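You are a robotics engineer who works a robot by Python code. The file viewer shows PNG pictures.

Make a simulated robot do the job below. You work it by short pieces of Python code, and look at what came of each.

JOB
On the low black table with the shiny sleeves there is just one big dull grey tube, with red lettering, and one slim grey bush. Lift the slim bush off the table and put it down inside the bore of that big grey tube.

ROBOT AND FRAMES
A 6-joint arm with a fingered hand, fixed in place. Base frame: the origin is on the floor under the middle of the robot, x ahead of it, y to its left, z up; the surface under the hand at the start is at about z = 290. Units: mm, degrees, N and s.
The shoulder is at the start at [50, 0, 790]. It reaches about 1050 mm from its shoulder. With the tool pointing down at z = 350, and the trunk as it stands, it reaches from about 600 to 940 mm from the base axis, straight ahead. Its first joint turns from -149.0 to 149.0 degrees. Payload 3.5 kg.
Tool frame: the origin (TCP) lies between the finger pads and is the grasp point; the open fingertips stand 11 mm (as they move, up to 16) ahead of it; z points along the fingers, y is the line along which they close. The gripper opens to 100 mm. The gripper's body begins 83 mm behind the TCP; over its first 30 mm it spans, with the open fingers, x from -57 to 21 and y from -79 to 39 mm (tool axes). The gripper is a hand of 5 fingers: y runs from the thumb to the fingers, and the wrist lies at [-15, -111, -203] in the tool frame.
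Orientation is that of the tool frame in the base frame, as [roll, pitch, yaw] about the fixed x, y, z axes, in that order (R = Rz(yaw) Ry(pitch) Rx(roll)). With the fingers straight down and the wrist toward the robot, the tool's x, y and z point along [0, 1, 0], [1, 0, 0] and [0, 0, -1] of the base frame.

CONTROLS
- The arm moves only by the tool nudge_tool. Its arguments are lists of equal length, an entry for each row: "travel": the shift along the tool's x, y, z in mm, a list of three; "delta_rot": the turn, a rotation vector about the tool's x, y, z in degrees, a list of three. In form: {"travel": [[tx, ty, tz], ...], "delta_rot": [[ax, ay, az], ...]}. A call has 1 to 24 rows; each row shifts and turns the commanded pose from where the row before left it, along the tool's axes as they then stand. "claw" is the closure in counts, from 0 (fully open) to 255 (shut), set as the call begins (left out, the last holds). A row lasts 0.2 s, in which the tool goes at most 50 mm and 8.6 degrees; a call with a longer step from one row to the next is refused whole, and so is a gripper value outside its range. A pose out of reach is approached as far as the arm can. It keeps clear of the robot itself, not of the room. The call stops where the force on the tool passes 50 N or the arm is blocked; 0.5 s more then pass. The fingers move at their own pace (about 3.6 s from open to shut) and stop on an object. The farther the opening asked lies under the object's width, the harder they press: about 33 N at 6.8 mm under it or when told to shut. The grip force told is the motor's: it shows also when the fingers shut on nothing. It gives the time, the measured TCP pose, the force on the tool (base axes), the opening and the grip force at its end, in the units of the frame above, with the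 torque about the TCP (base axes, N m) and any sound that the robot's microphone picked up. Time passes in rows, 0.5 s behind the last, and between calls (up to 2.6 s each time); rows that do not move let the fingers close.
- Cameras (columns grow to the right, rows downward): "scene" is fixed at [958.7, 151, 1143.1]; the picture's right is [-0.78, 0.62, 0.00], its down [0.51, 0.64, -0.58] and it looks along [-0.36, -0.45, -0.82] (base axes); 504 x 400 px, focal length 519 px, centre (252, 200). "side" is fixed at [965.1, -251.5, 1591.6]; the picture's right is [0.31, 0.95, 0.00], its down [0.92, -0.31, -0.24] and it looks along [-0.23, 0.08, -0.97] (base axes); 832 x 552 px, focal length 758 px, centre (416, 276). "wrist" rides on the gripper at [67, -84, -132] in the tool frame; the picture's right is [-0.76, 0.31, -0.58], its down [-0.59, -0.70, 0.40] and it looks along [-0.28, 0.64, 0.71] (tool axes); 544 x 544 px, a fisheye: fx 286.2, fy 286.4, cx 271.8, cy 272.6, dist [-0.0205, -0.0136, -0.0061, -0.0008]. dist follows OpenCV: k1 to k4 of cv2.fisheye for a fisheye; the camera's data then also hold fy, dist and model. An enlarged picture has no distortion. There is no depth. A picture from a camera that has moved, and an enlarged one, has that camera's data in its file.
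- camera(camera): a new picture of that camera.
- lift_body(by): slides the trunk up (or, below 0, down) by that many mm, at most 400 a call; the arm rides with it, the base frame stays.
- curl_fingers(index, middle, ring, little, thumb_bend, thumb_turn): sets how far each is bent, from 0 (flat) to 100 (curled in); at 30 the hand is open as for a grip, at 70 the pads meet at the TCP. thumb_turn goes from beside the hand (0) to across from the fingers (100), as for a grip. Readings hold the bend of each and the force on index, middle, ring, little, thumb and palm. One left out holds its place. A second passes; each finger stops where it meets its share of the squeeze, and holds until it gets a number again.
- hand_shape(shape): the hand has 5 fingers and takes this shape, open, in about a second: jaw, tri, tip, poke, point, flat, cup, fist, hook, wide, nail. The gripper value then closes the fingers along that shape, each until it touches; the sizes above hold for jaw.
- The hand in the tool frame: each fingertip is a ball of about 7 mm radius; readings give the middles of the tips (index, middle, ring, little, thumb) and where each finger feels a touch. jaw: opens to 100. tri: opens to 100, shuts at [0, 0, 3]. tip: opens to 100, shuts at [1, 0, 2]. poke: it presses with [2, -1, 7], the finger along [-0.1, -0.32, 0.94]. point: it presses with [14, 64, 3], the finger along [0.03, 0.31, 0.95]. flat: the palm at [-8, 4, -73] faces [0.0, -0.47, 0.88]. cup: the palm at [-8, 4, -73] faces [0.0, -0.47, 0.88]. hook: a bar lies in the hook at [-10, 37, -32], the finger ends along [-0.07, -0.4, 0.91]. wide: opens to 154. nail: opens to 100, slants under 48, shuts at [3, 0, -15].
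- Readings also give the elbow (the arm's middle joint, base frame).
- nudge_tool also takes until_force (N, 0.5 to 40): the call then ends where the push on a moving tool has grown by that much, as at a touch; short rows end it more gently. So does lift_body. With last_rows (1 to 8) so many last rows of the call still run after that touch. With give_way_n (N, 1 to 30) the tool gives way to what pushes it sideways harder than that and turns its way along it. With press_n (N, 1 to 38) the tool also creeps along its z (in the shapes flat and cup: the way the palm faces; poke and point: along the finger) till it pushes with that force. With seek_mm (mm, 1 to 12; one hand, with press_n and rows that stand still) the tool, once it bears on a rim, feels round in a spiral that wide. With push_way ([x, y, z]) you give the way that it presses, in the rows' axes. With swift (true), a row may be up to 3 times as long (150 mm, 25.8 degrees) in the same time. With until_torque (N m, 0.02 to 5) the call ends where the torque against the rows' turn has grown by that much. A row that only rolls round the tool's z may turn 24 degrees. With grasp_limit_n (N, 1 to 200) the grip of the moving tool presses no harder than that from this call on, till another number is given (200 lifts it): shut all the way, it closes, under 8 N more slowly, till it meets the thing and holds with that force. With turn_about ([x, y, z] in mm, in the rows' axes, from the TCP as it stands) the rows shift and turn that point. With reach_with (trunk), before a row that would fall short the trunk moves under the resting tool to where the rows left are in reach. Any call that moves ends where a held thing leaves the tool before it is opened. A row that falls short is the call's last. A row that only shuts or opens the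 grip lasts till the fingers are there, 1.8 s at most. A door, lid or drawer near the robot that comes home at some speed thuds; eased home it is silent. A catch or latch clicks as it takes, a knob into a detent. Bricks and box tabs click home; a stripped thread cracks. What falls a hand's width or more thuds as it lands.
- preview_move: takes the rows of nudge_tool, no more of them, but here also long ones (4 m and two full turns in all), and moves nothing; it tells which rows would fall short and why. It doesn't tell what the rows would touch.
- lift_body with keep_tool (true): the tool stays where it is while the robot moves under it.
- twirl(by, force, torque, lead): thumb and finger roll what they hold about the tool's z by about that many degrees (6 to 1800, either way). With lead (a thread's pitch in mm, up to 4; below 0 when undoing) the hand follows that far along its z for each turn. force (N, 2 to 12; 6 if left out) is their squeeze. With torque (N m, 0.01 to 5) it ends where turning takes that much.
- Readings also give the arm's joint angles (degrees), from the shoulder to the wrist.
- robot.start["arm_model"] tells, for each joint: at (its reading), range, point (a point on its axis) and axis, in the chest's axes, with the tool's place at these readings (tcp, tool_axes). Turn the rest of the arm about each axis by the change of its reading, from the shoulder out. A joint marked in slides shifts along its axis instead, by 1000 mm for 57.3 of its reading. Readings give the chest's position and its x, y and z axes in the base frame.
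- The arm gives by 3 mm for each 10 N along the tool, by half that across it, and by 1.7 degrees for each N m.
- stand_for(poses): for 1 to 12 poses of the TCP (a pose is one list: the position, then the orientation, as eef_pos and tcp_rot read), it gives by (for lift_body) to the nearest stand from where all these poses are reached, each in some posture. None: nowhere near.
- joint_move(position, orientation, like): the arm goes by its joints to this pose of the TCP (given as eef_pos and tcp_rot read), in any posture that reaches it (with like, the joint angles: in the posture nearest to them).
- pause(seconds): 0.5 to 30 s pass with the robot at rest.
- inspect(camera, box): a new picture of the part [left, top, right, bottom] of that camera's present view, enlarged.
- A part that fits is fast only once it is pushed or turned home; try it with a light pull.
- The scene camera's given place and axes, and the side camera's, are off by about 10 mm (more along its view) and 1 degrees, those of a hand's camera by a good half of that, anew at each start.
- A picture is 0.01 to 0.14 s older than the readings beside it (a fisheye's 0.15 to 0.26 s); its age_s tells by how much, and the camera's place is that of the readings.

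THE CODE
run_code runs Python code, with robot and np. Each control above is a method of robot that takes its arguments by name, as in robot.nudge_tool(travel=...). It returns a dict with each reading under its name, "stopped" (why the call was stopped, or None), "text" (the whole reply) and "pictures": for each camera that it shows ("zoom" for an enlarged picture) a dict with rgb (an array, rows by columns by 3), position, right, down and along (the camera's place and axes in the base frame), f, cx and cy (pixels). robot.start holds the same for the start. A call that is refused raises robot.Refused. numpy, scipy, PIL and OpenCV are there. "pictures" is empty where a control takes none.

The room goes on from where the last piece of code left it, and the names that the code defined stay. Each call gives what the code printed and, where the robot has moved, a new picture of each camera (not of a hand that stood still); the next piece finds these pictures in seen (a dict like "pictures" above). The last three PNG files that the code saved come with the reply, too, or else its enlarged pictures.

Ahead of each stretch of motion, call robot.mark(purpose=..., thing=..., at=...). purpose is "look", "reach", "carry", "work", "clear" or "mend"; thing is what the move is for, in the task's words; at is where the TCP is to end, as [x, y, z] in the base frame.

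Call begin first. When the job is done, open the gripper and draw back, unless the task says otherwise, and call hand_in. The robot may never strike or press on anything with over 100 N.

Request:
begin()

```text
The code runs in /workdir/runs/start0.
time: 0.0
eef_pos: [731.6, -127.0, 645.3]
tcp_rot: [-179.9, 0.0, 89.9]
wrist_force: [-0.1, 0.4, -0.4]
ft_torque: [0.02, -0.01, -0.02]
gripper_width: 99.9
grasp_force: 0.0
shape: jaw
bend: [30.0, 30.0, 30.0, 30.0, 30.0, 98.0]
finger forces: [0.0, 0.1, 0.0, 0.0, 0.0, 0.0]
fingertips: [[6.0, 55.1, 0.7], [-10.8, 57.0, 3.8], [-28.1, 57.4, 0.0], [-43.5, 52.8, -21.4], [0.0, -57.7, 3.5]]
joint angles: [14.0, 94.9, 0.0, 6.3, 9.7, -59.1, -16.3]
elbow: [523.9, -115.4, 832.0]
trunk travel left (down, up): [-285.0, 425.0]
chest position: [0.7, 1.3, 798.9]
chest axes: [[1.0, 0.0, -0.0008], [0.0, 1.0, -0.0003], [0.0008, 0.0003, 1.0]]
at 0 s; pictures: scene, wrist, side
```

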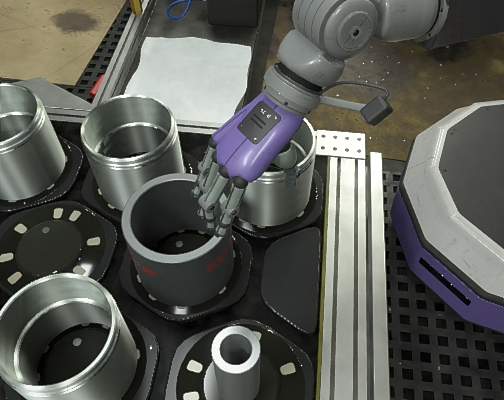

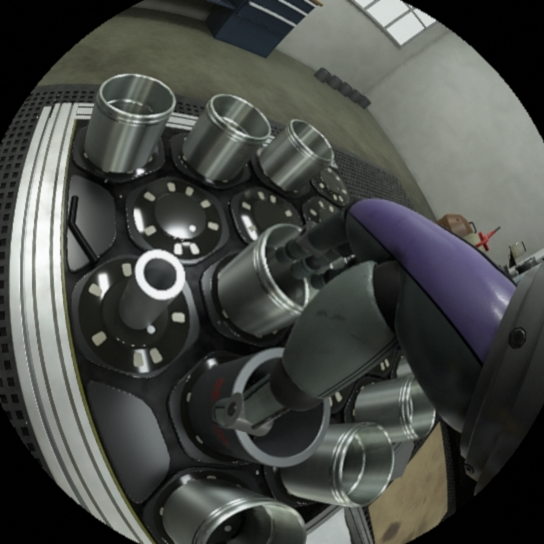

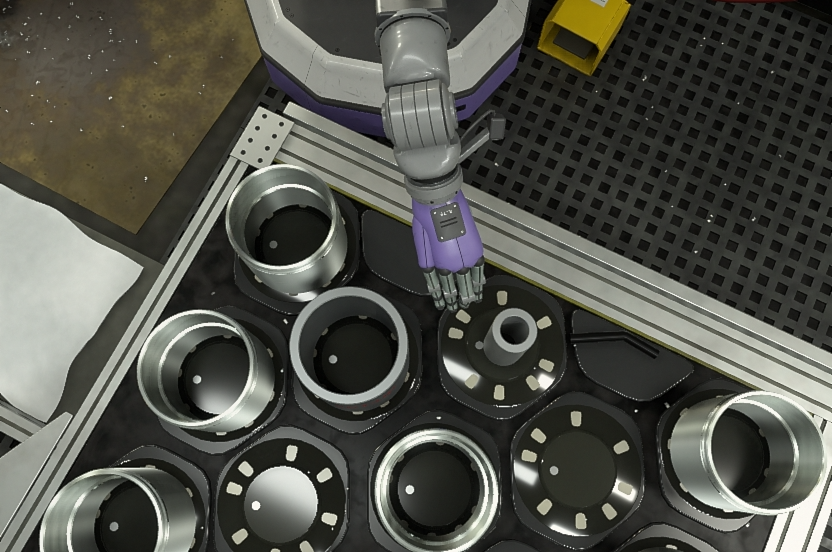

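```python
from PIL import Image
import json
st=robot.start
print({k:v for k,v in st.items() if k not in('pictures','text')})
for k,p in st['pictures'].items():
    print(k,{a:b for a,b in p.items() if a!='rgb'})
z1=robot.inspect(camera='side',box=[450,285,570,405])['pictures']['zoom']
z2=robot.inspect(camera='side',box=[275,270,435,430])['pictures']['zoom']
z3=robot.inspect(camera='scene',box=[190,310,280,400])['pictures']['zoom']
for i,z in enumerate([z1,z2,z3]):
    print({a:b for a,b in z.items() if a!='rgb'},z['rgb'].shape)
    Image.fromarray(z['rgb']).save(f'z{i+1}.png')
```

```text
{'stopped': None, 'time': 0.0, 'eef_pos': [731.6, -127.0, 645.3], 'tcp_rot': [-179.9, 0.0, 89.9], 'wrist_force': [-0.1, 0.4, -0.4], 'ft_torque': [0.02, -0.01, -0.02], 'gripper_width': 99.9, 'grasp_force': 0.0, 'shape': 'jaw', 'bend': [30.0, 30.0, 30.0, 30.0, 30.0, 98.0], 'finger forces': [0.0, 0.1, 0.0, 0.0, 0.0, 0.0], 'fingertips': [[6.0, 55.1, 0.7], [-10.8, 57.0, 3.8], [-28.1, 57.4, 0.0], [-43.5, 52.8, -21.4], [0.0, -57.7, 3.5]], 'joint angles': [14.0, 94.9, 0.0, 6.3, 9.7, -59.1, -16.3], 'elbow': [523.9, -115.4, 832.0], 'trunk travel left (down, up)': [-285.0, 425.0], 'chest position': [0.7, 1.3, 798.9], 'chest axes': [[1.0, 0.0, -0.0008], [0.0, 1.0, -0.0003], [0.0008, 0.0003, 1.0]], 'arm_model': {'at': [13.97, 94.87, 0.0, 6.3, 9.73, -59.06, -16.26], 'range': [[-147.0, 147.0], [38.0, 138.0], [0.0, 0.0], [0.0, 19.0], [-164.0, 164.0], [-115.0, 115.0], [-172.0, 172.0]], 'point': [[49.5, -0.2, -138.6], [49.4, -0.3, -8.6], [397.4, -86.9, 22.2], [523.0, -118.1, 33.3], [523.0, -118.1, 33.3], [619.7, -142.2, 41.8], [658.9, -142.2, -10.0]], 'axis': [[0.0008, 0.0003, -1.0], [-0.2414, -0.9704, -0.0005], [0.0, 0.0, 0.0], [0.9669, -0.2406, 0.0856], [0.9669, -0.2406, 0.0856], [-0.2239, -0.9599, -0.1688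], [0.6024, -0.0001, -0.7982]], 'slides': [False, False, False, True, False, False, False], 'tcp': [731.1, -127.2, -161.0], 'tool_axes': [[0.0004, 1.0, 0.0001], [1.0, -0.0004, 0.0007], [0.0007, 0.0001, -1.0]]}}
scene {'position': array([ 958.7,  151. , 1143.1]), 'right': array([-0.7846,  0.6201,  0.    ]), 'down': array([ 0.5067,  0.6412, -0.5763]), 'along': array([-0.3573, -0.4521, -0.8172]), 'f': 518.9, 'cx': 252.0, 'cy': 200.0, 'age_s': 0.074}
wrist {'position': array([648. , -61. , 779.2]), 'right': array([ 0.3078, -0.7564,  0.5772]), 'down': array([-0.7032, -0.5895, -0.3975]), 'along': array([ 0.6409, -0.2836, -0.7133]), 'f': 286.2, 'cx': 271.8, 'cy': 272.6, 'fy': 286.4, 'dist': array([-0.0205, -0.0136, -0.0061, -0.0008]), 'model': 'fisheye', 'age_s': 0.231}
side {'position': array([ 965.1, -251.5, 1591.6]), 'right': array([0.3147, 0.9492, 0.    ]), 'down': array([ 0.9207, -0.3052, -0.2431]), 'along': array([-0.2308,  0.0765, -0.97  ]), 'f': 758.3, 'cx': 416.0, 'cy': 276.0, 'age_s': 0.084}
{'position': array([ 965.1, -251.5, 1591.6]), 'right': array([0.3147, 0.9492, 0.    ]), 'down': array([ 0.9207, -0.3052, -0.2431]), 'along': array([-0.2308,  0.0765, -0.97  ]), 'f': 3488.2, 'cx': -16.4, 'cy': -41.4, 'age_s': 0.084} (552, 832, 3)
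{'position': array([ 965.1, -251.5, 1591.6]), 'right': array([0.3147, 0.9492, 0.    ]), 'down': array([ 0.9207, -0.3052, -0.2431]), 'along': array([-0.2308,  0.0765, -0.97  ]), 'f': 2616.1, 'cx': 626.5, 'cy': 20.7, 'age_s': 0.084} (552, 832, 3)
{'position': array([ 958.7,  151. , 1143.1]), 'right': array([-0.7846,  0.6201,  0.    ]), 'down': array([ 0.5067,  0.6412, -0.5763]), 'along': array([-0.3573, -0.4521, -0.8172]), 'f': 2306.4, 'cx': 327.6, 'cy': -488.9, 'age_s': 0.074} (400, 504, 3)
at 0 s; pictures: z1.png, z2.png, z3.png
```

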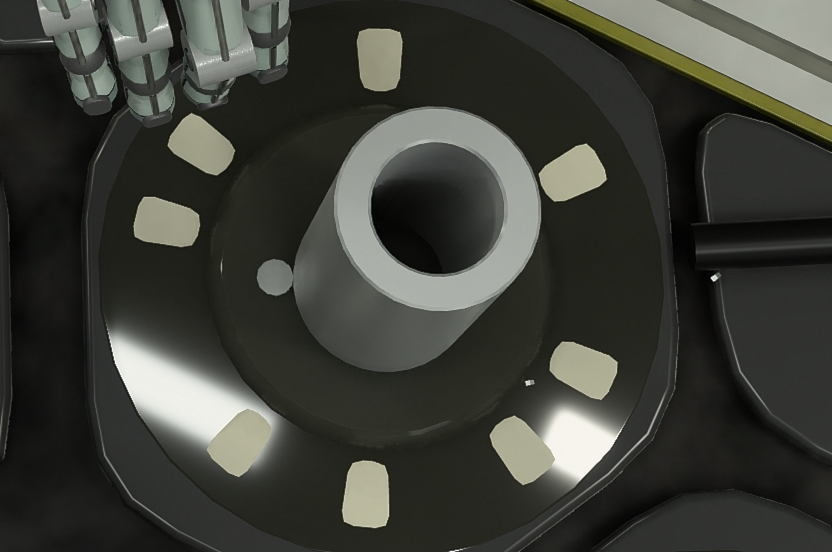

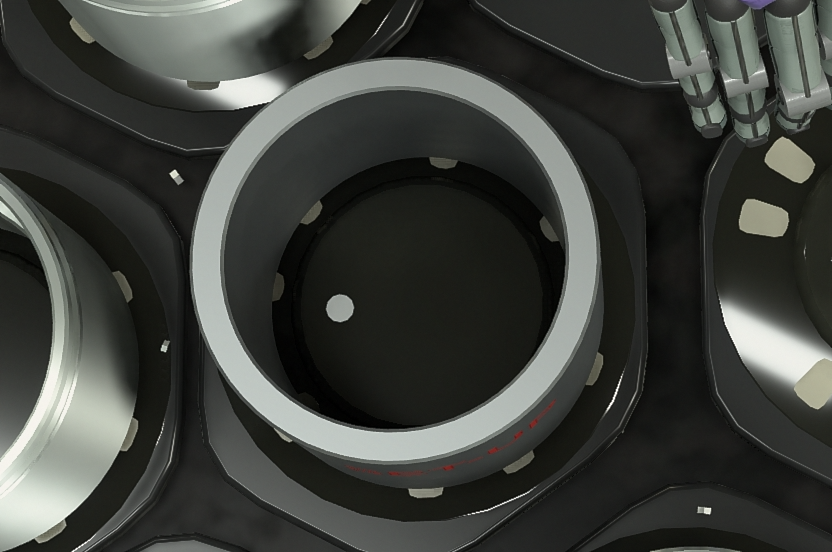

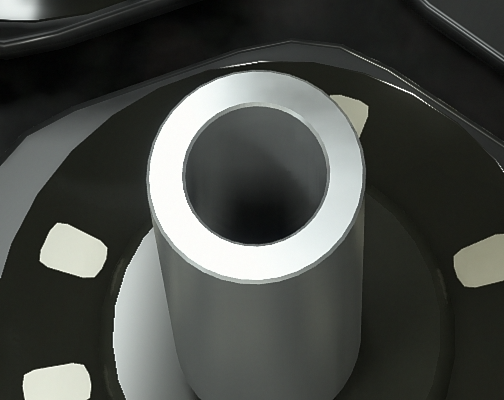

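```python
z4=robot.inspect(camera='scene',box=[105,160,265,325])['pictures']['zoom']
z5=robot.inspect(camera='wrist',box=[95,235,205,345])['pictures']['zoom']
z6=robot.inspect(camera='wrist',box=[170,325,340,485])['pictures']['zoom']
for i,z in enumerate([z4,z5,z6]):
    print({a:b for a,b in z.items() if a!='rgb'},z['rgb'].shape)
    Image.fromarray(z['rgb']).resize((z['rgb'].shape[1]*2,z['rgb'].shape[0]*2),Image.LANCZOS).save(f'z{i+4}.png')
```

```text
{'position': array([ 958.7,  151. , 1143.1]), 'right': array([-0.7846,  0.6201,  0.    ]), 'down': array([ 0.5067,  0.6412, -0.5763]), 'along': array([-0.3573, -0.4521, -0.8172]), 'f': 1258.0, 'cx': 414.4, 'cy': 97.0, 'age_s': 0.074} (400, 504, 3)
{'position': array([648. , -61. , 779.2]), 'right': array([ 0.3078, -0.7564,  0.5772]), 'down': array([-0.7032, -0.5895, -0.3975]), 'along': array([ 0.6409, -0.2836, -0.7133]), 'f': 1078.6, 'cx': 800.7, 'cy': 190.9, 'age_s': 0.231} (544, 544, 3)
{'position': array([648. , -61. , 779.2]), 'right': array([ 0.3078, -0.7564,  0.5772]), 'down': array([-0.7032, -0.5895, -0.3975]), 'along': array([ 0.6409, -0.2836, -0.7133]), 'f': 658.9, 'cx': 328.8, 'cy': -122.4, 'age_s': 0.231} (544, 544, 3)
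at 0 s; pictures: z4.png, z5.png, z6.png
```

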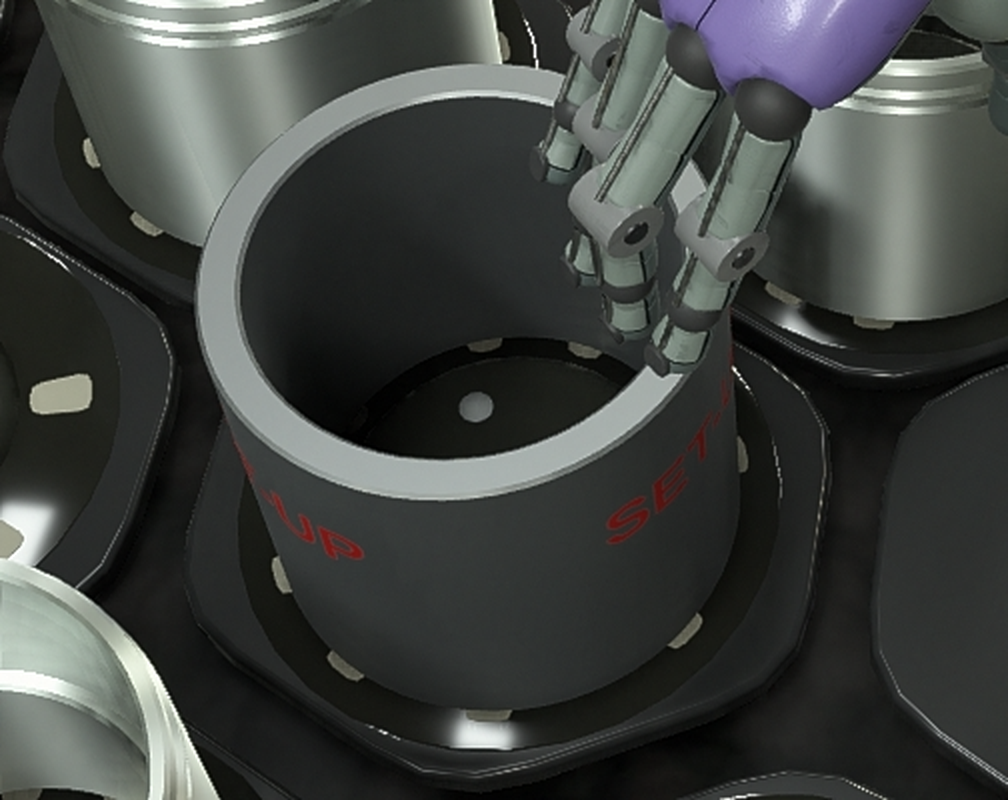

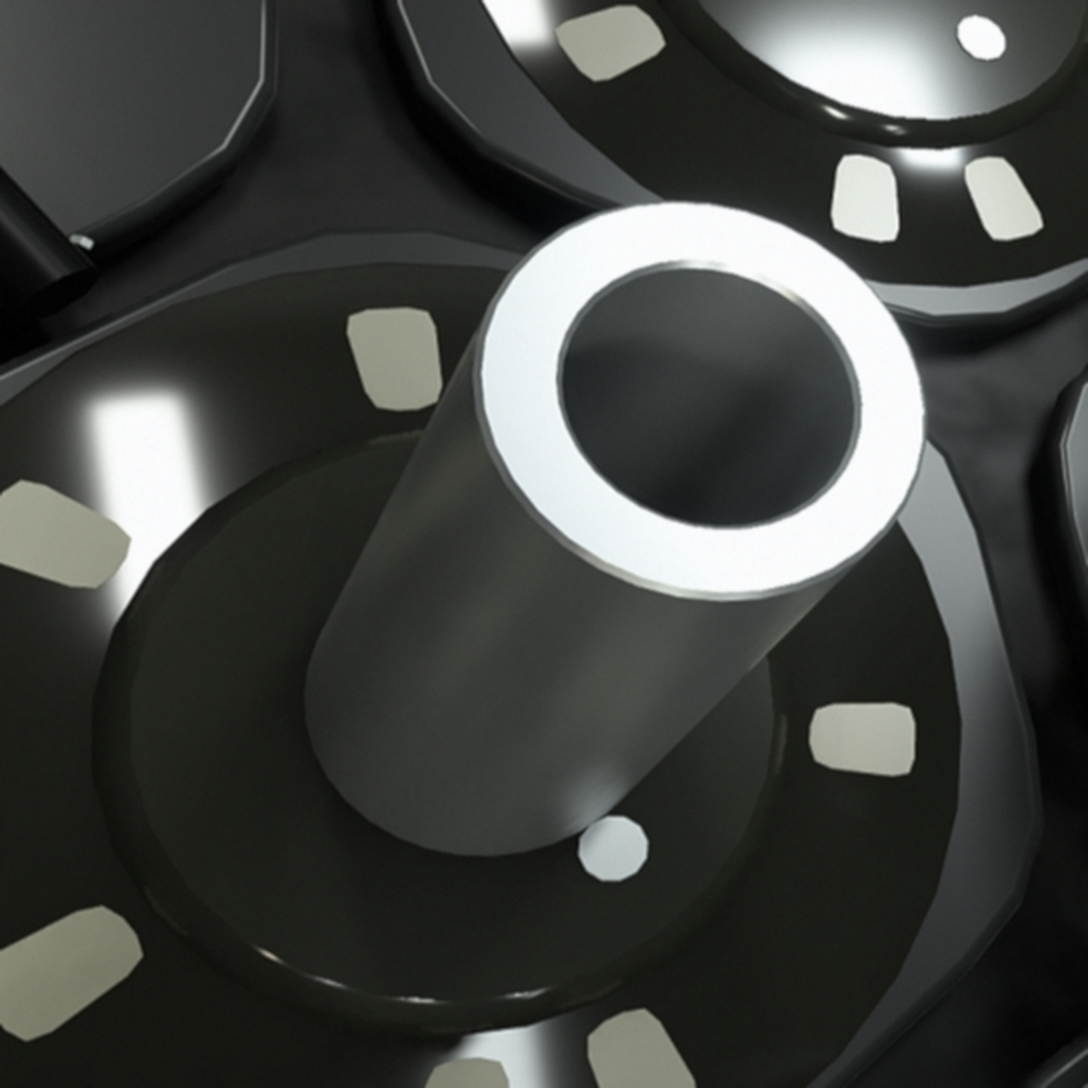

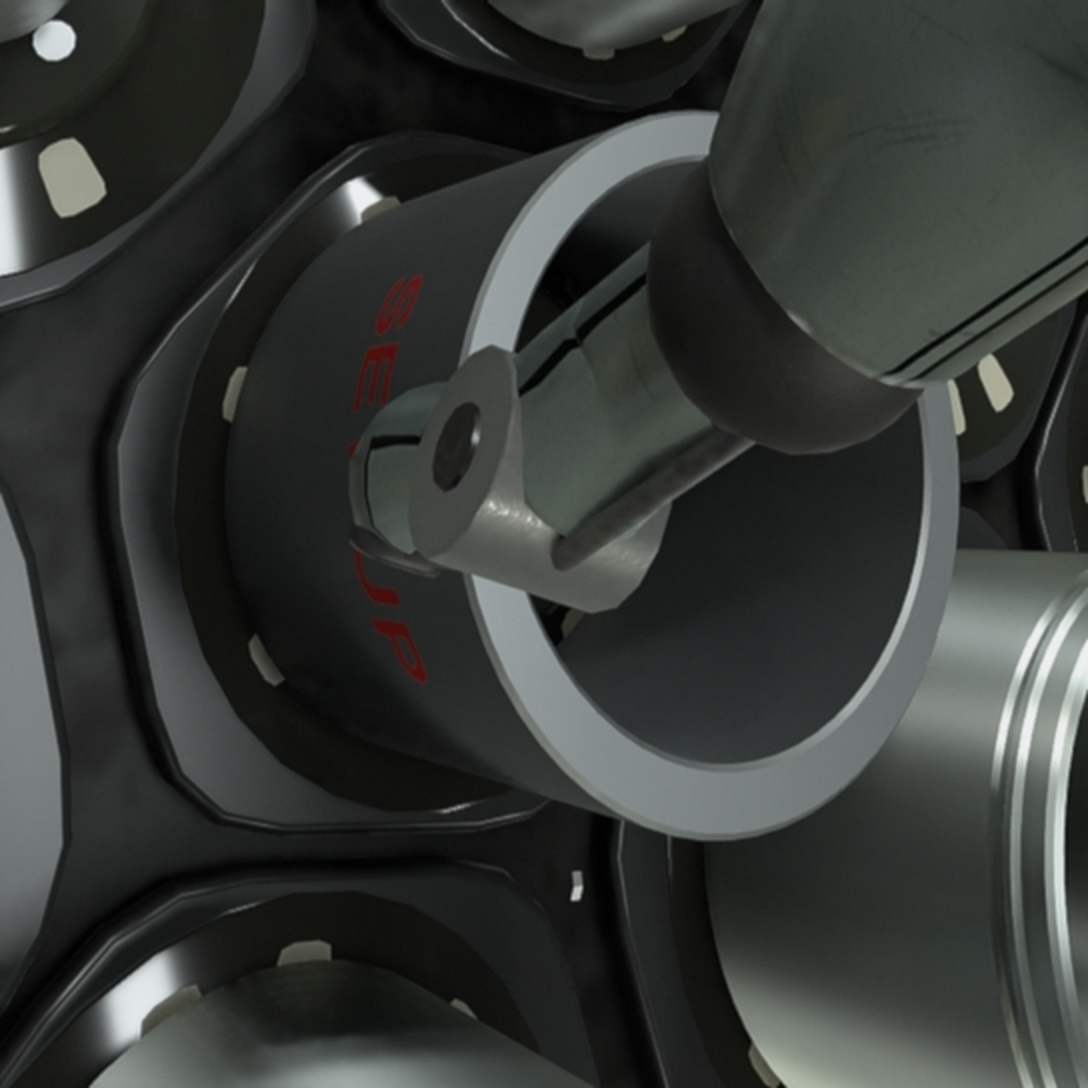

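```python
from scipy.optimize import least_squares
from scipy.spatial.transform import Rotation as Rot
def ray(c,u,v):
    d=c['along']+c['right']*(u-c['cx'])/c['f']+c['down']*(v-c['cy'])/c['f']
    return d/np.linalg.norm(d)
def onz(c,u,v,z):
    d=ray(c,u,v);return c['position']+d*(z-c['position'][2])/d[2]
def proj(c,P):
    P=np.atleast_2d(P)-c['position']
    z=P@c['along']
    return np.c_[c['cx']+c['f']*(P@c['right'])/z,c['cy']+c['f']*(P@c['down'])/z]
def tri(obs):
    A=np.zeros((3,3));b=np.zeros(3)
    for c,u,v in obs:
        d=ray(c,u,v);M=np.eye(3)-np.outer(d,d);A+=M;b+=M@c['position']
    P=np.linalg.solve(A,b)
    return P,[round(float(np.linalg.norm(np.cross(P-c['position'],ray(c,u,v)))),1) for c,u,v in obs]
print('bush top',tri([(z1,438,208),(z3,256,175),(z5,706/2,396/2)]))
print('dot b',tri([(z1,275,277),(z5,613/2,848/2)]))
print('dot t',tri([(z2,340,308),(z4,476/2,407/2)]))
print('tube top',tri([(z2,395,259),(z4,462/2,275/2),(z6,715/2,465/2)]))
for z in (430,440,450,460):
    print(z,np.linalg.norm(onz(z1,334,208,z)-onz(z1,541,208,z)),np.linalg.norm(onz(z3,146,175,z)-onz(z3,365,175,z)),np.linalg.norm(onz(z2,191,259,z)-onz(z2,600,259,z)),np.linalg.norm(onz(z2,223,259,z)-onz(z2,566,259,z)))
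```

```text
bush top (array([823.95864234, -49.485862  , 451.5318373 ]), [4.3, 3.4, 2.8])
dot b (array([806.8186777 , -87.42301662, 297.42178696]), [3.0, 3.0])
dot t (array([ 751.97637817, -332.12669506,  279.76102236]), [2.9, 2.9])
tube top (array([ 759.62381091, -297.60404904,  430.20265738]), [4.9, 6.0, 9.3])
430 69.81429314060094 68.88006564104134 183.04358985840497 153.50599345093622
440 69.2132747767872 67.91414128764009 181.467801378219 152.18448868637924
450 68.61225641297355 66.94821693423887 179.89201289803307 150.86298392182238
460 68.01123804915981 65.98229258083761 178.31622441784705 149.54147915726534
at 0 s; pictures: none, as the robot has not moved
```

```python
z7=robot.inspect(camera='side',box=[410,230,502,322])['pictures']['zoom']
z8=robot.inspect(camera='scene',box=[175,150,270,245])['pictures']['zoom']
z9=robot.inspect(camera='wrist',box=[260,210,360,310])['pictures']['zoom']
from PIL import ImageDraw
R0=Rot.from_euler('xyz',st['tcp_rot'],degrees=True).as_matrix();p0=np.array(st['eef_pos'])
tips=np.array(st['fingertips'])@R0.T+p0
def show(z,name,pts=None,s=2,rad=2,col='red'):
    im=Image.fromarray(z['rgb']).resize((int(z['rgb'].shape[1]*s),int(z['rgb'].shape[0]*s)),Image.LANCZOS)
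    d=ImageDraw.Draw(im)
    if pts is not None:
        for u,v in pts: d.ellipse([u*s-rad,v*s-rad,u*s+rad,v*s+rad],outline=col)
    im.save(name)
for i,z in enumerate([z7,z8,z9]):
    print(proj(z,tips))
    show(z,f'z{i+7}.png',proj(z,tips),rad=6)
```

```text
[[493.32003391 398.89082903]
 [420.92181251 434.33420756]
 [345.42842285 457.32022778]
 [271.88843236 438.54651515]
 [297.40311942 -67.1646534 ]]
[[251.49503804 305.46109767]
 [210.28309483 274.75228221]
 [171.78922814 227.05932666]
 [146.99268277 137.52957421]
 [551.60039722  95.04103001]]
[[ 138.0951518   278.86308656]
 [ 216.22696185  350.66078663]
 [ 321.84940143  409.3227289 ]
 [ 508.50626654  442.31561812]
 [-176.93645834 1179.26342368]]
at 0 s; pictures: z7.png, z8.png, z9.png
```

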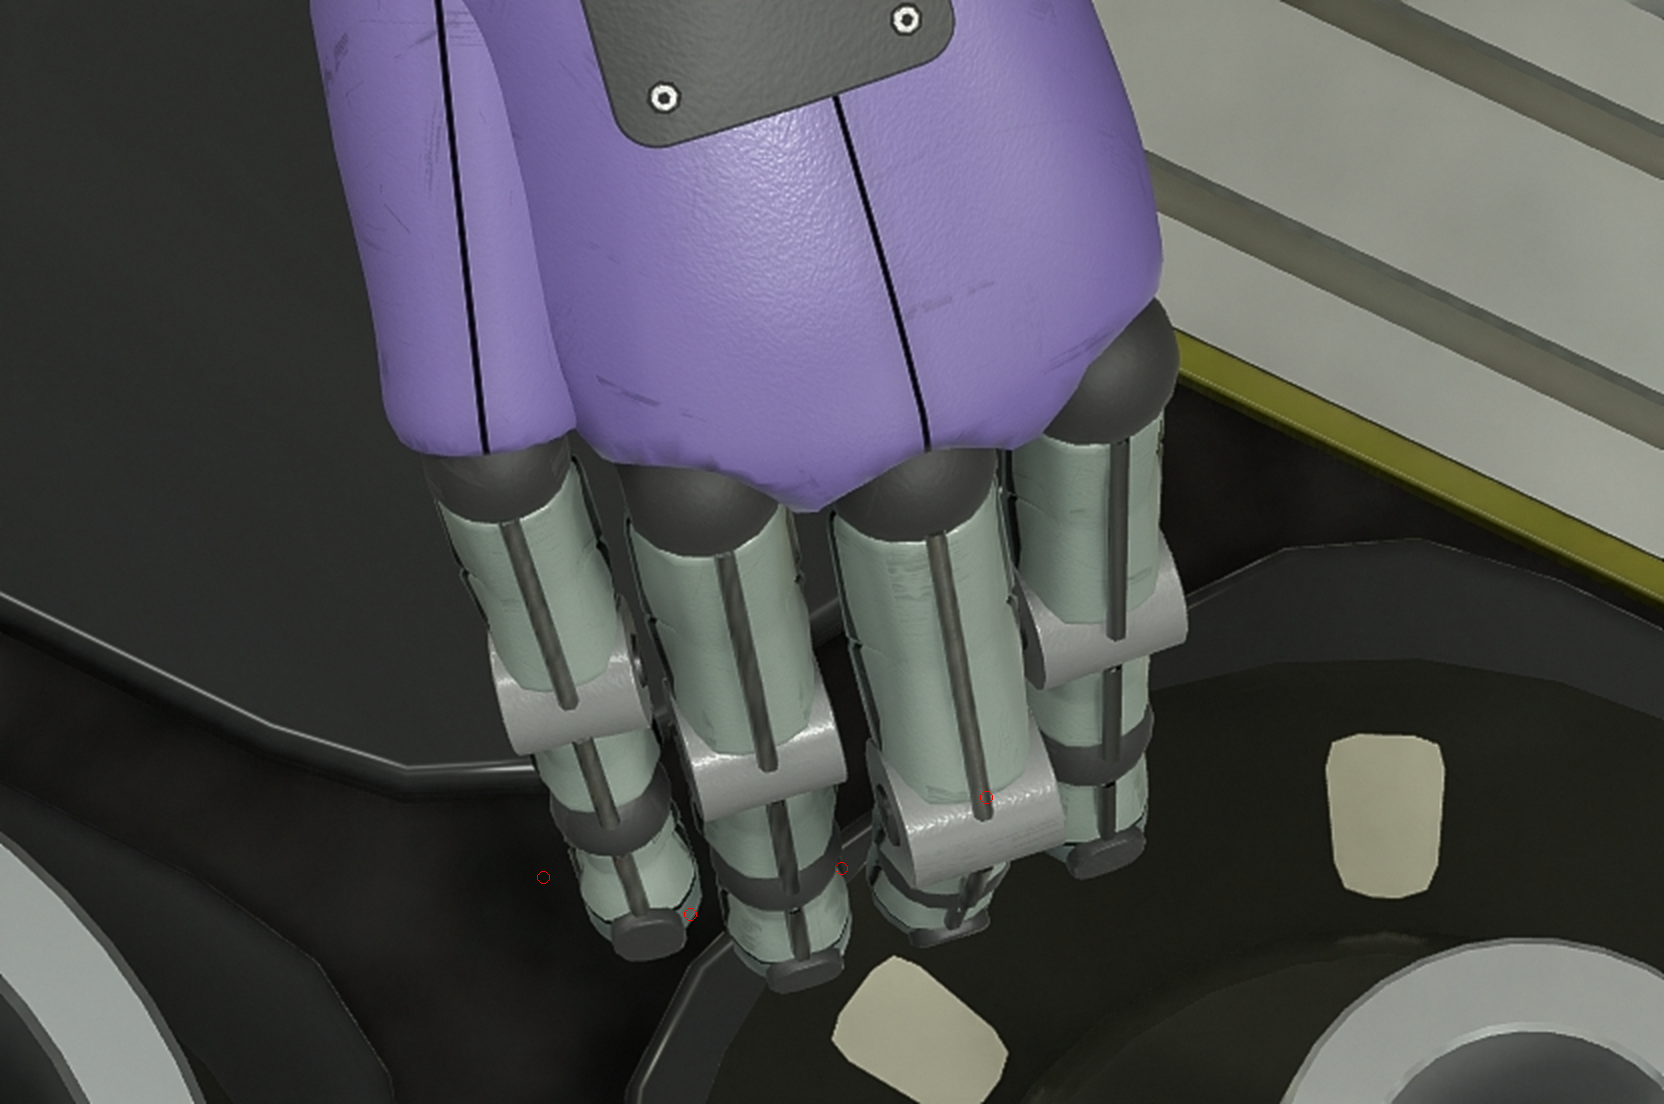

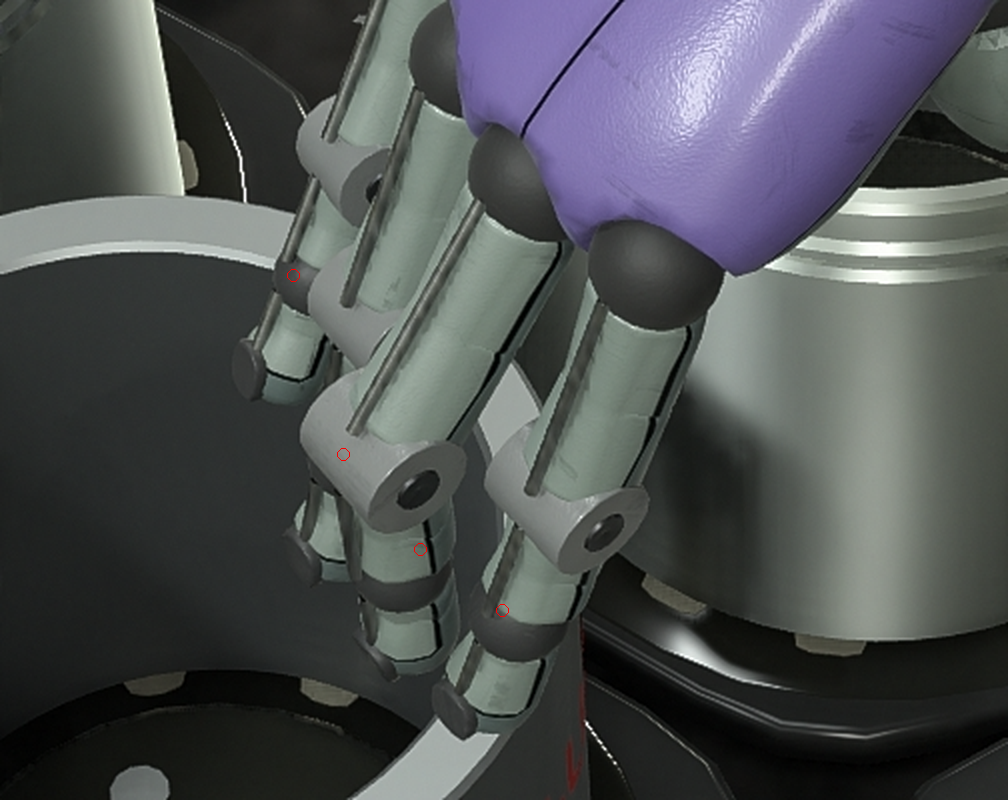

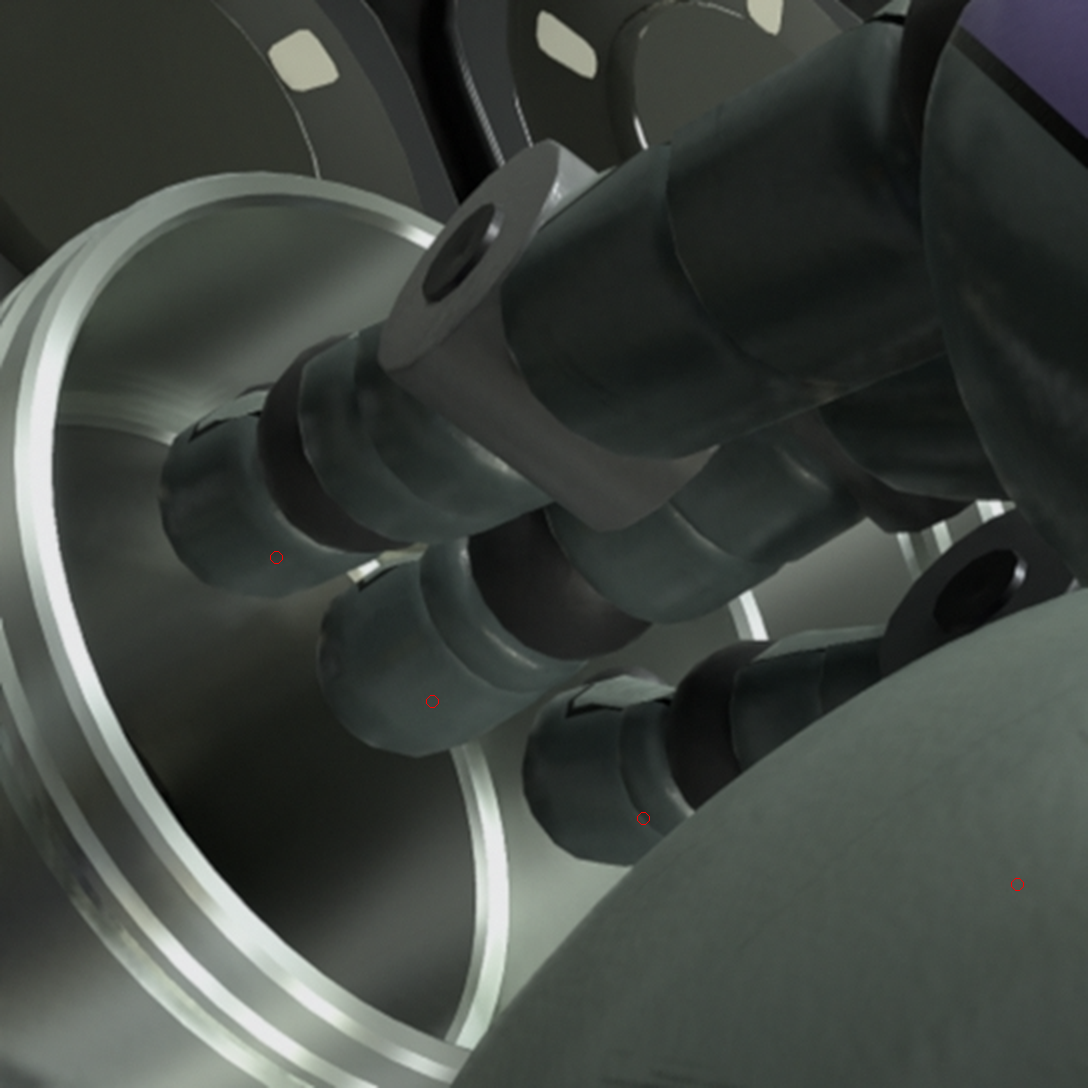

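```python
import cv2
za=robot.inspect(camera='side',box=[505,400,650,545])['pictures']['zoom']
zb=robot.inspect(camera='wrist',box=[120,165,235,275])['pictures']['zoom']
zc=robot.inspect(camera='side',box=[215,425,350,552])['pictures']['zoom']
zd=robot.inspect(camera='scene',box=[0,195,120,300])['pictures']['zoom']
ze=robot.inspect(camera='scene',box=[170,305,310,400])['pictures']['zoom']
zf=robot.inspect(camera='wrist',box=[70,245,205,380])['pictures']['zoom']
zg=robot.inspect(camera='side',box=[215,90,310,185])['pictures']['zoom']
zh=robot.inspect(camera='scene',box=[300,110,380,180])['pictures']['zoom']
def blobs(z,amin=80,amax=4000,th=110):
    g=cv2.GaussianBlur(z['rgb'],(3,3),0).astype(int)
    m=(g.mean(2)>th).astype(np.uint8)
    n,l,s,c=cv2.connectedComponentsWithStats(m)
    out=[]
    H,W=m.shape
    for i in range(1,n):
        x,y,w,h,a=s[i]
        if amin<a<amax and x>0 and y>0 and x+w<W and y+h<H:
            cn=cv2.findContours((l==i).astype(np.uint8),cv2.RETR_EXTERNAL,cv2.CHAIN_APPROX_NONE)[0][0]
            ha=cv2.contourArea(cv2.convexHull(cn))
            r=cv2.minAreaRect(cn)[1]
            if ha>0 and cv2.contourArea(cn)/ha>0.92 and min(r)/max(r)>0.4: out.append(c[i]+0.5)
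    return np.array(out)
Z=dict(z1=z1,z2=z2,z3=z3,z4=z4,z5=z5,z6=z6,za=za,zb=zb,zc=zc,zd=zd,ze=ze,zf=zf)
B={}
for k,z in Z.items():
    B[k]=blobs(z)
    print(k)
    for b in B[k]: print('  ',b.round(1),onz(z,*b,290).round(0)[:2])
def mont(zs,name,cols=2):
    W=max(z['rgb'].shape[1] for z in zs);H=max(z['rgb'].shape[0] for z in zs)
    im=Image.new('RGB',(W*cols,H*((len(zs)+cols-1)//cols)))
    for i,z in enumerate(zs): im.paste(Image.fromarray(z['rgb']),(W*(i%cols),H*(i//cols)))
    im.save(name)
mont([za,zb,zc,zd],'m1.png');mont([zg,zh,ze,zf],'m2.png')
```

```text
z1
   [88.  40.3] [ 699. -121.]
   [379.9  58.6] [740. -18.]
   [139.3  75.4] [ 718. -107.]
   [201.5 145.4] [751. -93.]
   [572.9 174. ] [805.  37.]
   [166. 223.] [ 775. -116.]
   [274.8 277.8] [807. -84.]
   [584.  369.4] [876.  14.]
   [366.7 495.6] [895. -79.]
z2
   [704.4  81.8] [ 698. -121.]
   [716.  112.6] [ 715. -121.]
   [789.8 160.8] [751. -93.]
   [763.2 218.9] [ 775. -116.]
   [340.1 308.2] [ 751. -331.]
z3
   [ 73.3 251.8] [ 867. -117.]
z4
   [307.5 137.2] [ 679. -343.]
   [ 31.1 197.6] [ 882. -432.]
z5
   [432.9  99.7] [980. -47.]
   [198.5 178.5] [874.   8.]
   [432.2 369. ] [ 858. -122.]
z6
   [35.3 88.9] [ 772. -121.]
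   [497.6 191.1] [ 898. -552.]
   [256.5 258.4] [ 746. -324.]
za
   [411.   70.5] [976.  30.]
   [268.  136.5] [983. -40.]
   [583.1 180.4] [1045.   85.]
   [231. 214.] [1009.  -67.]
   [327.  268.8] [1044.  -36.]
   [291.3 406.7] [1093.  -71.]
   [536.9 424.2] [1134.   27.]
   [428.8 462.3] [1133.  -23.]
zb
   [272.4 157.7] [1105.   57.]
   [352.9 181.8] [1130.   18.]
   [173.2 191.9] [1043.   77.]
   [422.6 238.6] [1130.  -31.]
   [457.6 329.1] [1089.  -79.]
   [314.1 416.9] [980. -47.]
   [ 78.3 496.2] [875.   8.]
zc
   [455.3 121.3] [ 879. -442.]
   [257.6 191.7] [ 881. -521.]
   [598.5 219.3] [ 932. -400.]
   [206.2 277.4] [ 905. -548.]
   [301.1 350.3] [ 942. -521.]
   [620.3 407.7] [1000. -412.]
   [231.1 483.6] [ 980. -559.]
zd
   [220.8  69.1] [ 906. -534.]
   [285.2  78.7] [ 883. -508.]
   [ 79.4 128.3] [ 979. -545.]
   [357.5 177.2] [ 882. -432.]
   [ 56.  315.6] [1032. -453.]
ze
   [37.5 82.1] [ 832. -211.]
   [ 89.2 280. ] [ 867. -117.]
   [424.8 288.2] [749. -19.]
zf
   [295.9 115.4] [874.   8.]
   [464.1 252.5] [ 858. -123.]
   [173.2 336.6] [738. -23.]
   [383.3 373.4] [ 772. -122.]
   [331.  396.1] [ 749. -104.]
at 0 s; pictures: m1.png, m2.png
```

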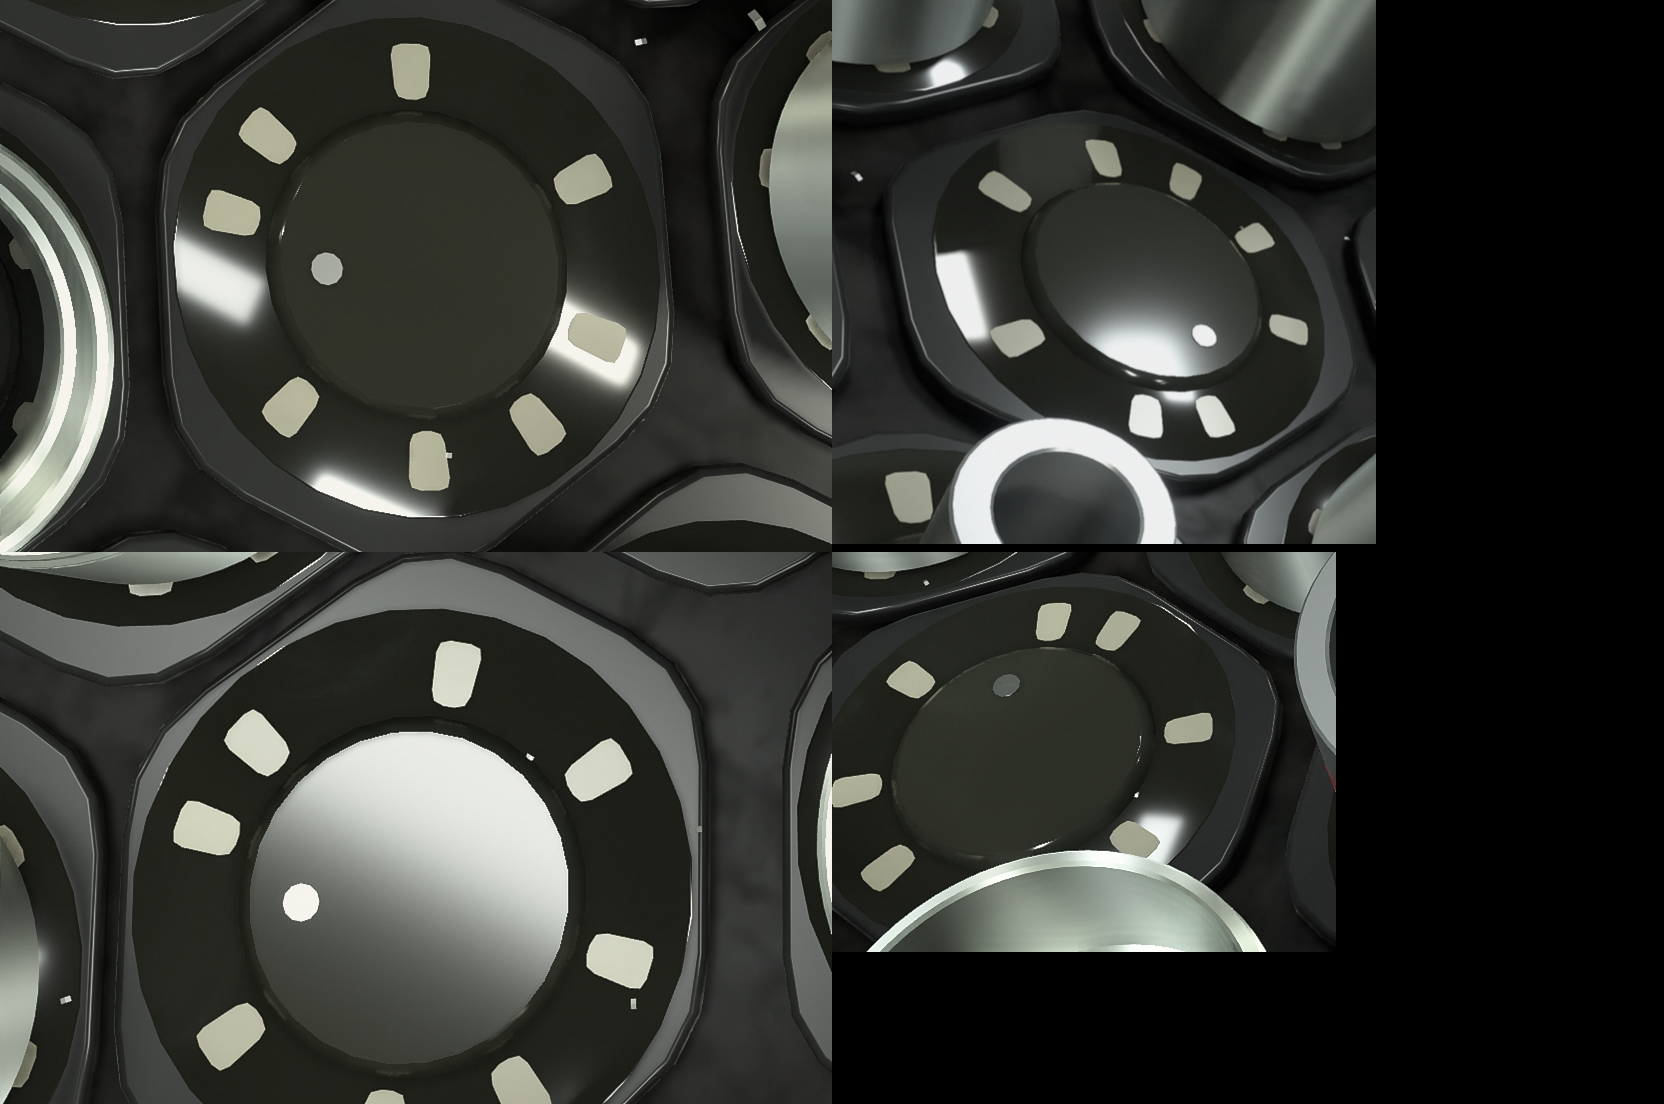

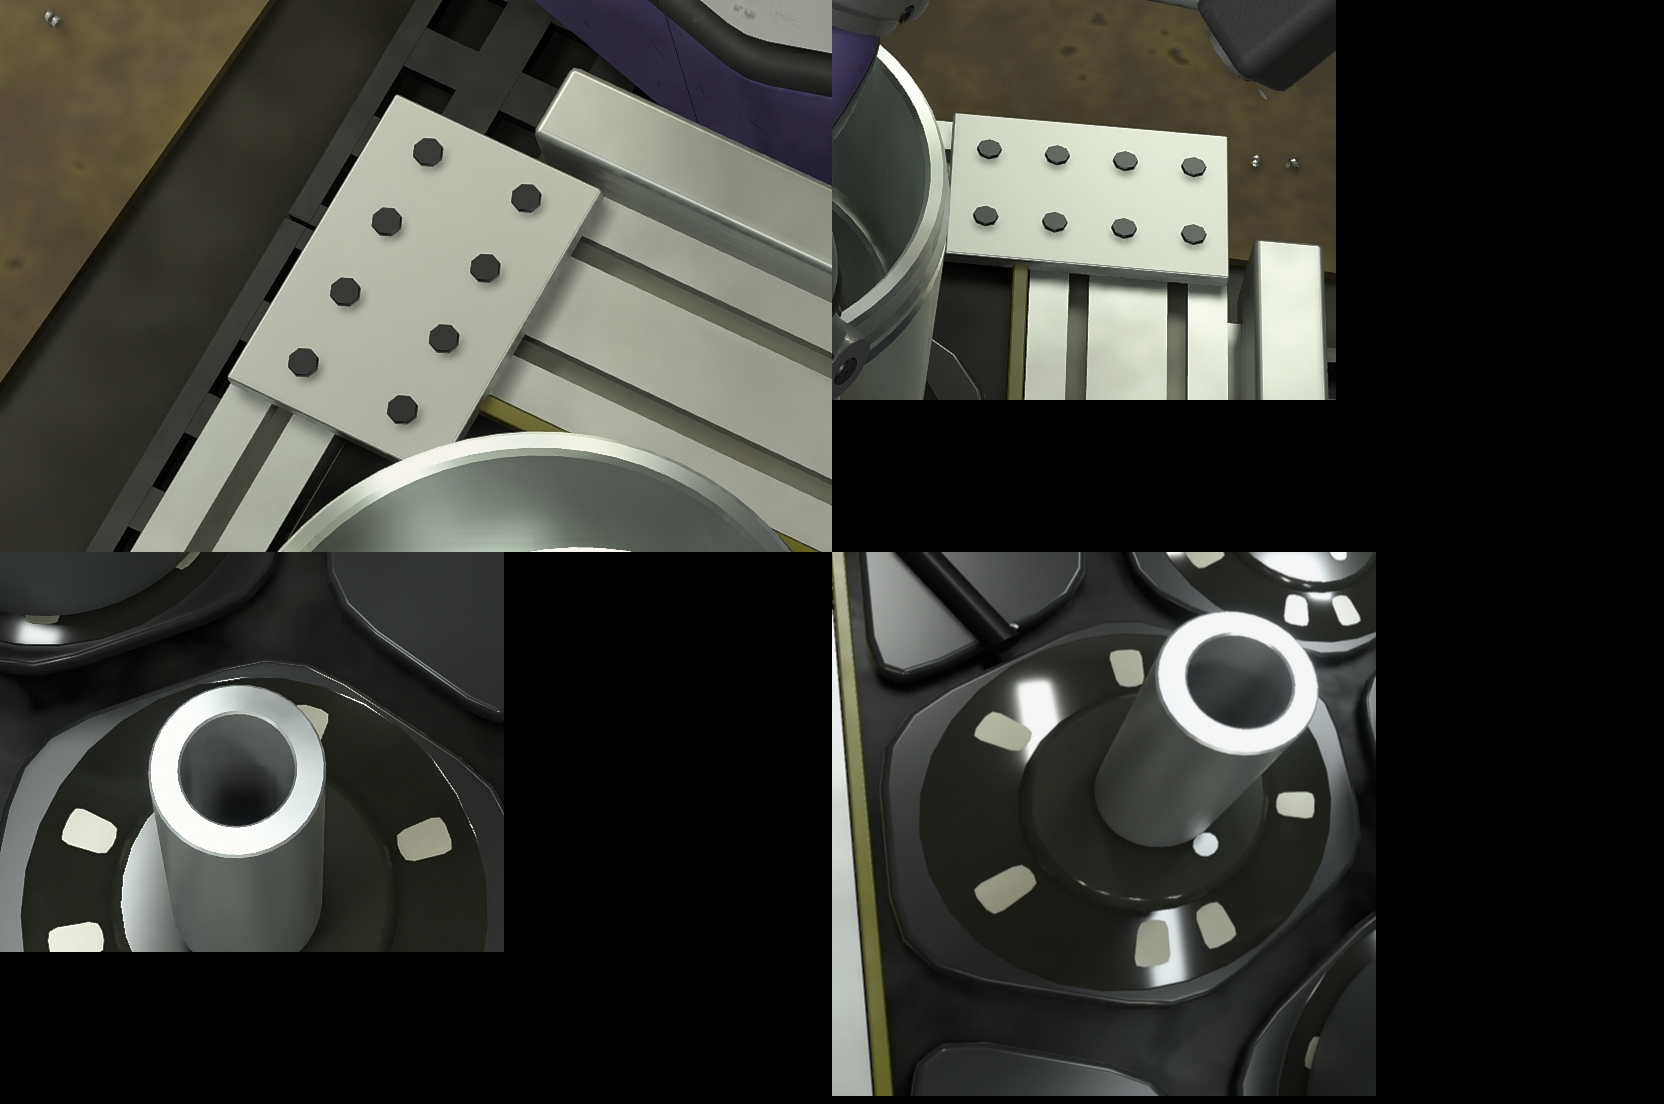

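```python
for z,n in [(z1,0),(z2,0),(za,0),(zc,0),(zg,0),(z7,0),(z3,1),(z4,1),(zd,1),(ze,1),(zh,1),(z8,1),(z5,2),(z6,2),(zb,2),(zf,2),(z9,2)]: z['id']=n
patch=[
 [(z1,379.9,58.6),(ze,424.8,288.2),(zf,173.2,336.6)],
 [(z1,201.5,145.4),(zf,320.5,391)],
 [(z1,166,223),(zf,383.3,373.4)],
 [(z1,572.9,174),(zf,170.5,180)],
 [(z1,584,369.4),(zf,295.9,115.4)],
 [(z1,239,442.5),(ze,89.2,280),(zf,464.1,252.5)],
 [(za,411,70.5),(zb,185,338)],
 [(za,268,136.5),(zb,314.1,416.9)],
 [(za,231,214),(zb,384,416)],
 [(za,583.1,180.4),(zb,173.2,191.9)],
 [(za,291.3,406.7),(zb,457.6,329.1)],
 [(za,536.9,424.2),(zb,352.9,181.8)],
 [(za,428.8,462.3),(zb,422.6,238.6)],
 [(zc,455.3,121.3),(zd,357.5,177.2)],
 [(zc,257.6,191.7),(zd,285.2,78.7)],
 [(zc,206.2,277.4),(zd,220.8,69.1)],
 [(zc,231.1,483.6),(zd,79.4,128.3)],
]
dots=[[(z1,274.8,277.8),(z5,306.7,424)],[(z2,340.1,308.2),(z4,238,203.5)],[(za,327,268.8),(zb,372.3,335.3)],[(zc,301.1,350.3),(zd,174.3,133.3)]]
bolts=[[(zg,428,152),(zh,361.5,166)],[(zg,526,198),(zh,361.5,233.5)],[(zg,303,362),(zh,157,148)],[(zg,402,409),(zh,153.5,214.5)]]
tipobs=[(z7,0,1092/2,815/2),(z7,1,938/2,885/2),(z7,2,787/2,930/2),(z7,3,642/2,895/2),
(z8,0,492/2,692/2),(z8,1,408/2,640/2),(z8,2,330/2,550/2),(z8,3,282/2,365/2),
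(z9,0,252/2,505/2),(z9,1,410/2,665/2),(z9,2,608/2,778/2)]
def h(l): return [(a/2,b/2) for a,b in l]
circ={
 'bt':[(z1,[(334,208),(541,210),(436,106.5),(438,311)]),(z3,[(146,178),(366,172),(252,70),(257,285)]),(z5,h([(477,372),(926,420),(678,201),(725,601)]))],
 'bb':[(z1,[(293.5,282),(386,372),(320,345),(440,354)]),(z5,h([(305,700),(485,856),(350,798),(560,840)]))],
 'tt':[(z2,[(190.5,262),(601,255),(397,57),(395,462)]),(z4,h([(195,305),(435,501),(485,64)])),(z6,h([(720,841),(959,510),(690,111),(466,580)]))],
 'ti':[(z2,[(223,262),(566,257),(396,90),(395,428)]),(z4,h([(241,295),(440,458),(482,97)])),(z6,h([(712,762),(924,490)]))],
 'tb':[(z4,h([(500,710),(360,667),(660,650),(290,580)])),(z6,h([(226,480),(248,368),(284,680)])),(z2,[(425,489),(520,452)])],
}
def adj(c,x):
    d=x[6*c['id']:6*c['id']+6];Rm=Rot.from_rotvec(np.radians(d[3:])).as_matrix()
    o=dict(c);o['position']=c['position']+d[:3]
    for k in('right','down','along'):o[k]=Rm@c[k]
    return o
def perp(c,u,v,P):
    d=ray(c,u,v);e=P-c['position'];return e-d*(e@d)
def res(x,verbose=False):
    r=[]
    for i,(sp,sr) in enumerate([(10,.8),(10,.8),(5,.5)]):
        r+=list(x[6*i:6*i+3]/sp)+list(x[6*i+3:6*i+6]/sr)
    zp,zd_,zbo,bx,by,bz,br,tx,ty,tz,tr,ti,tbz=x[18:]
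    for grp,zz in((patch,zp),(dots,zd_),(bolts,zbo)):
        for o in grp:
            P=np.array([onz(adj(c,x),u,v,zz)[:2] for c,u,v in o]);r+=list(((P-P.mean(0))/0.3).ravel())
    for c,i,u,v in tipobs:
        e=perp(adj(c,x),u,v,tips[i]);r+=list(e/1.5)
        if verbose:print('tip',c['id'],i,e.round(1))
    for k,(cx,cy,cz,cr) in dict(bt=(bx,by,bz,br),bb=(bx,by,zd_,br),tt=(tx,ty,tz,tr),ti=(tx,ty,tz,ti),tb=(tx,ty,tbz,tr)).items():
        for c,l in circ[k]:
            e=[np.linalg.norm(onz(adj(c,x),u,v,cz)[:2]-[cx,cy])-cr for u,v in l];r+=list(np.array(e)/0.4)
            if verbose:print(k,c['id'],np.round(e,1))
    return np.array(r)
x0=np.r_[np.zeros(18),290,290,300,824,-50,450,34,760,-298,440,90,76,290]
s=least_squares(res,x0,loss='soft_l1');X=s.x
res(X,True)
print(X[:18].reshape(3,6).round(2))
sd=np.sqrt(np.diag(np.linalg.inv(s.jac.T@s.jac)))
for n,a,b in zip('zp,zd_,zbo,bx,by,bz,br,tx,ty,tz,tr,ti,tbz'.split(','),X[18:],sd[18:]):print(n,round(a,1),round(b,1))
print(np.sqrt(np.mean(s.fun**2)))
```

```text
tip 0 0 [-0.9 -0.5  0.1]
tip 0 1 [-0.4  0.1  0.1]
tip 0 2 [-0.1 -0.1  0. ]
tip 0 3 [-0.3 -0.2  0. ]
tip 1 0 [ 1.2  0.2 -0.5]
tip 1 1 [ 0.2 -0.3  0.1]
tip 1 2 [-0.4 -0.4  0.4]
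tip 1 3 [ 0.3  0.3 -0.3]
tip 2 0 [-0.3  0.1 -0.4]
tip 2 1 [ 0.3  0.7 -0.1]
tip 2 2 [ 0.2 -0.2  0.4]
bt 0 [0.1 0.  0.1 0. ]
bt 1 [0.2 0.2 0.4 0.1]
bt 2 [-0.3 -0.3 -0.   0.2]
bb 0 [-0.3 -0.   0.2 -0.1]
bb 2 [ 0.1  0.  -0.6 -0.2]
tt 0 [ 0.   0.4 -0.1 -0.5]
tt 1 [ 0.3  0.4 -0.1]
tt 2 [ 0.1  0.1  0.1 -0.3]
ti 0 [ 0.9  0.2 -0.1  0.1]
ti 1 [ 0.1 -0.3 -0.2]
ti 2 [-0.2 -0.1]
tb 1 [ 0.2 -1.2 -0.  -0.5]
tb 2 [-0.1  0.1  0.4]
tb 0 [ 0.5 -2.3]
[[ -9.32  -8.66 -11.53  -0.02  -0.11  -0.41]
 [ -0.68   5.93   8.48  -0.91   0.57   0.07]
 [ -2.01  -3.3   -1.81  -0.23  -0.38   0.06]]
zp 296.1 4.6
zd_ 303.4 4.5
zbo 290.6 5.1
bx 818.8 0.9
by -57.4 1.2
bz 459.8 2.6
br 33.6 0.4
tx 758.0 1.2
ty -298.6 2.0
tz 452.7 2.7
tr 88.9 1.0
ti 73.9 0.9
tbz 297.0 4.6
0.6554693063742142
at 0 s; pictures: none, as the robot has not moved
```

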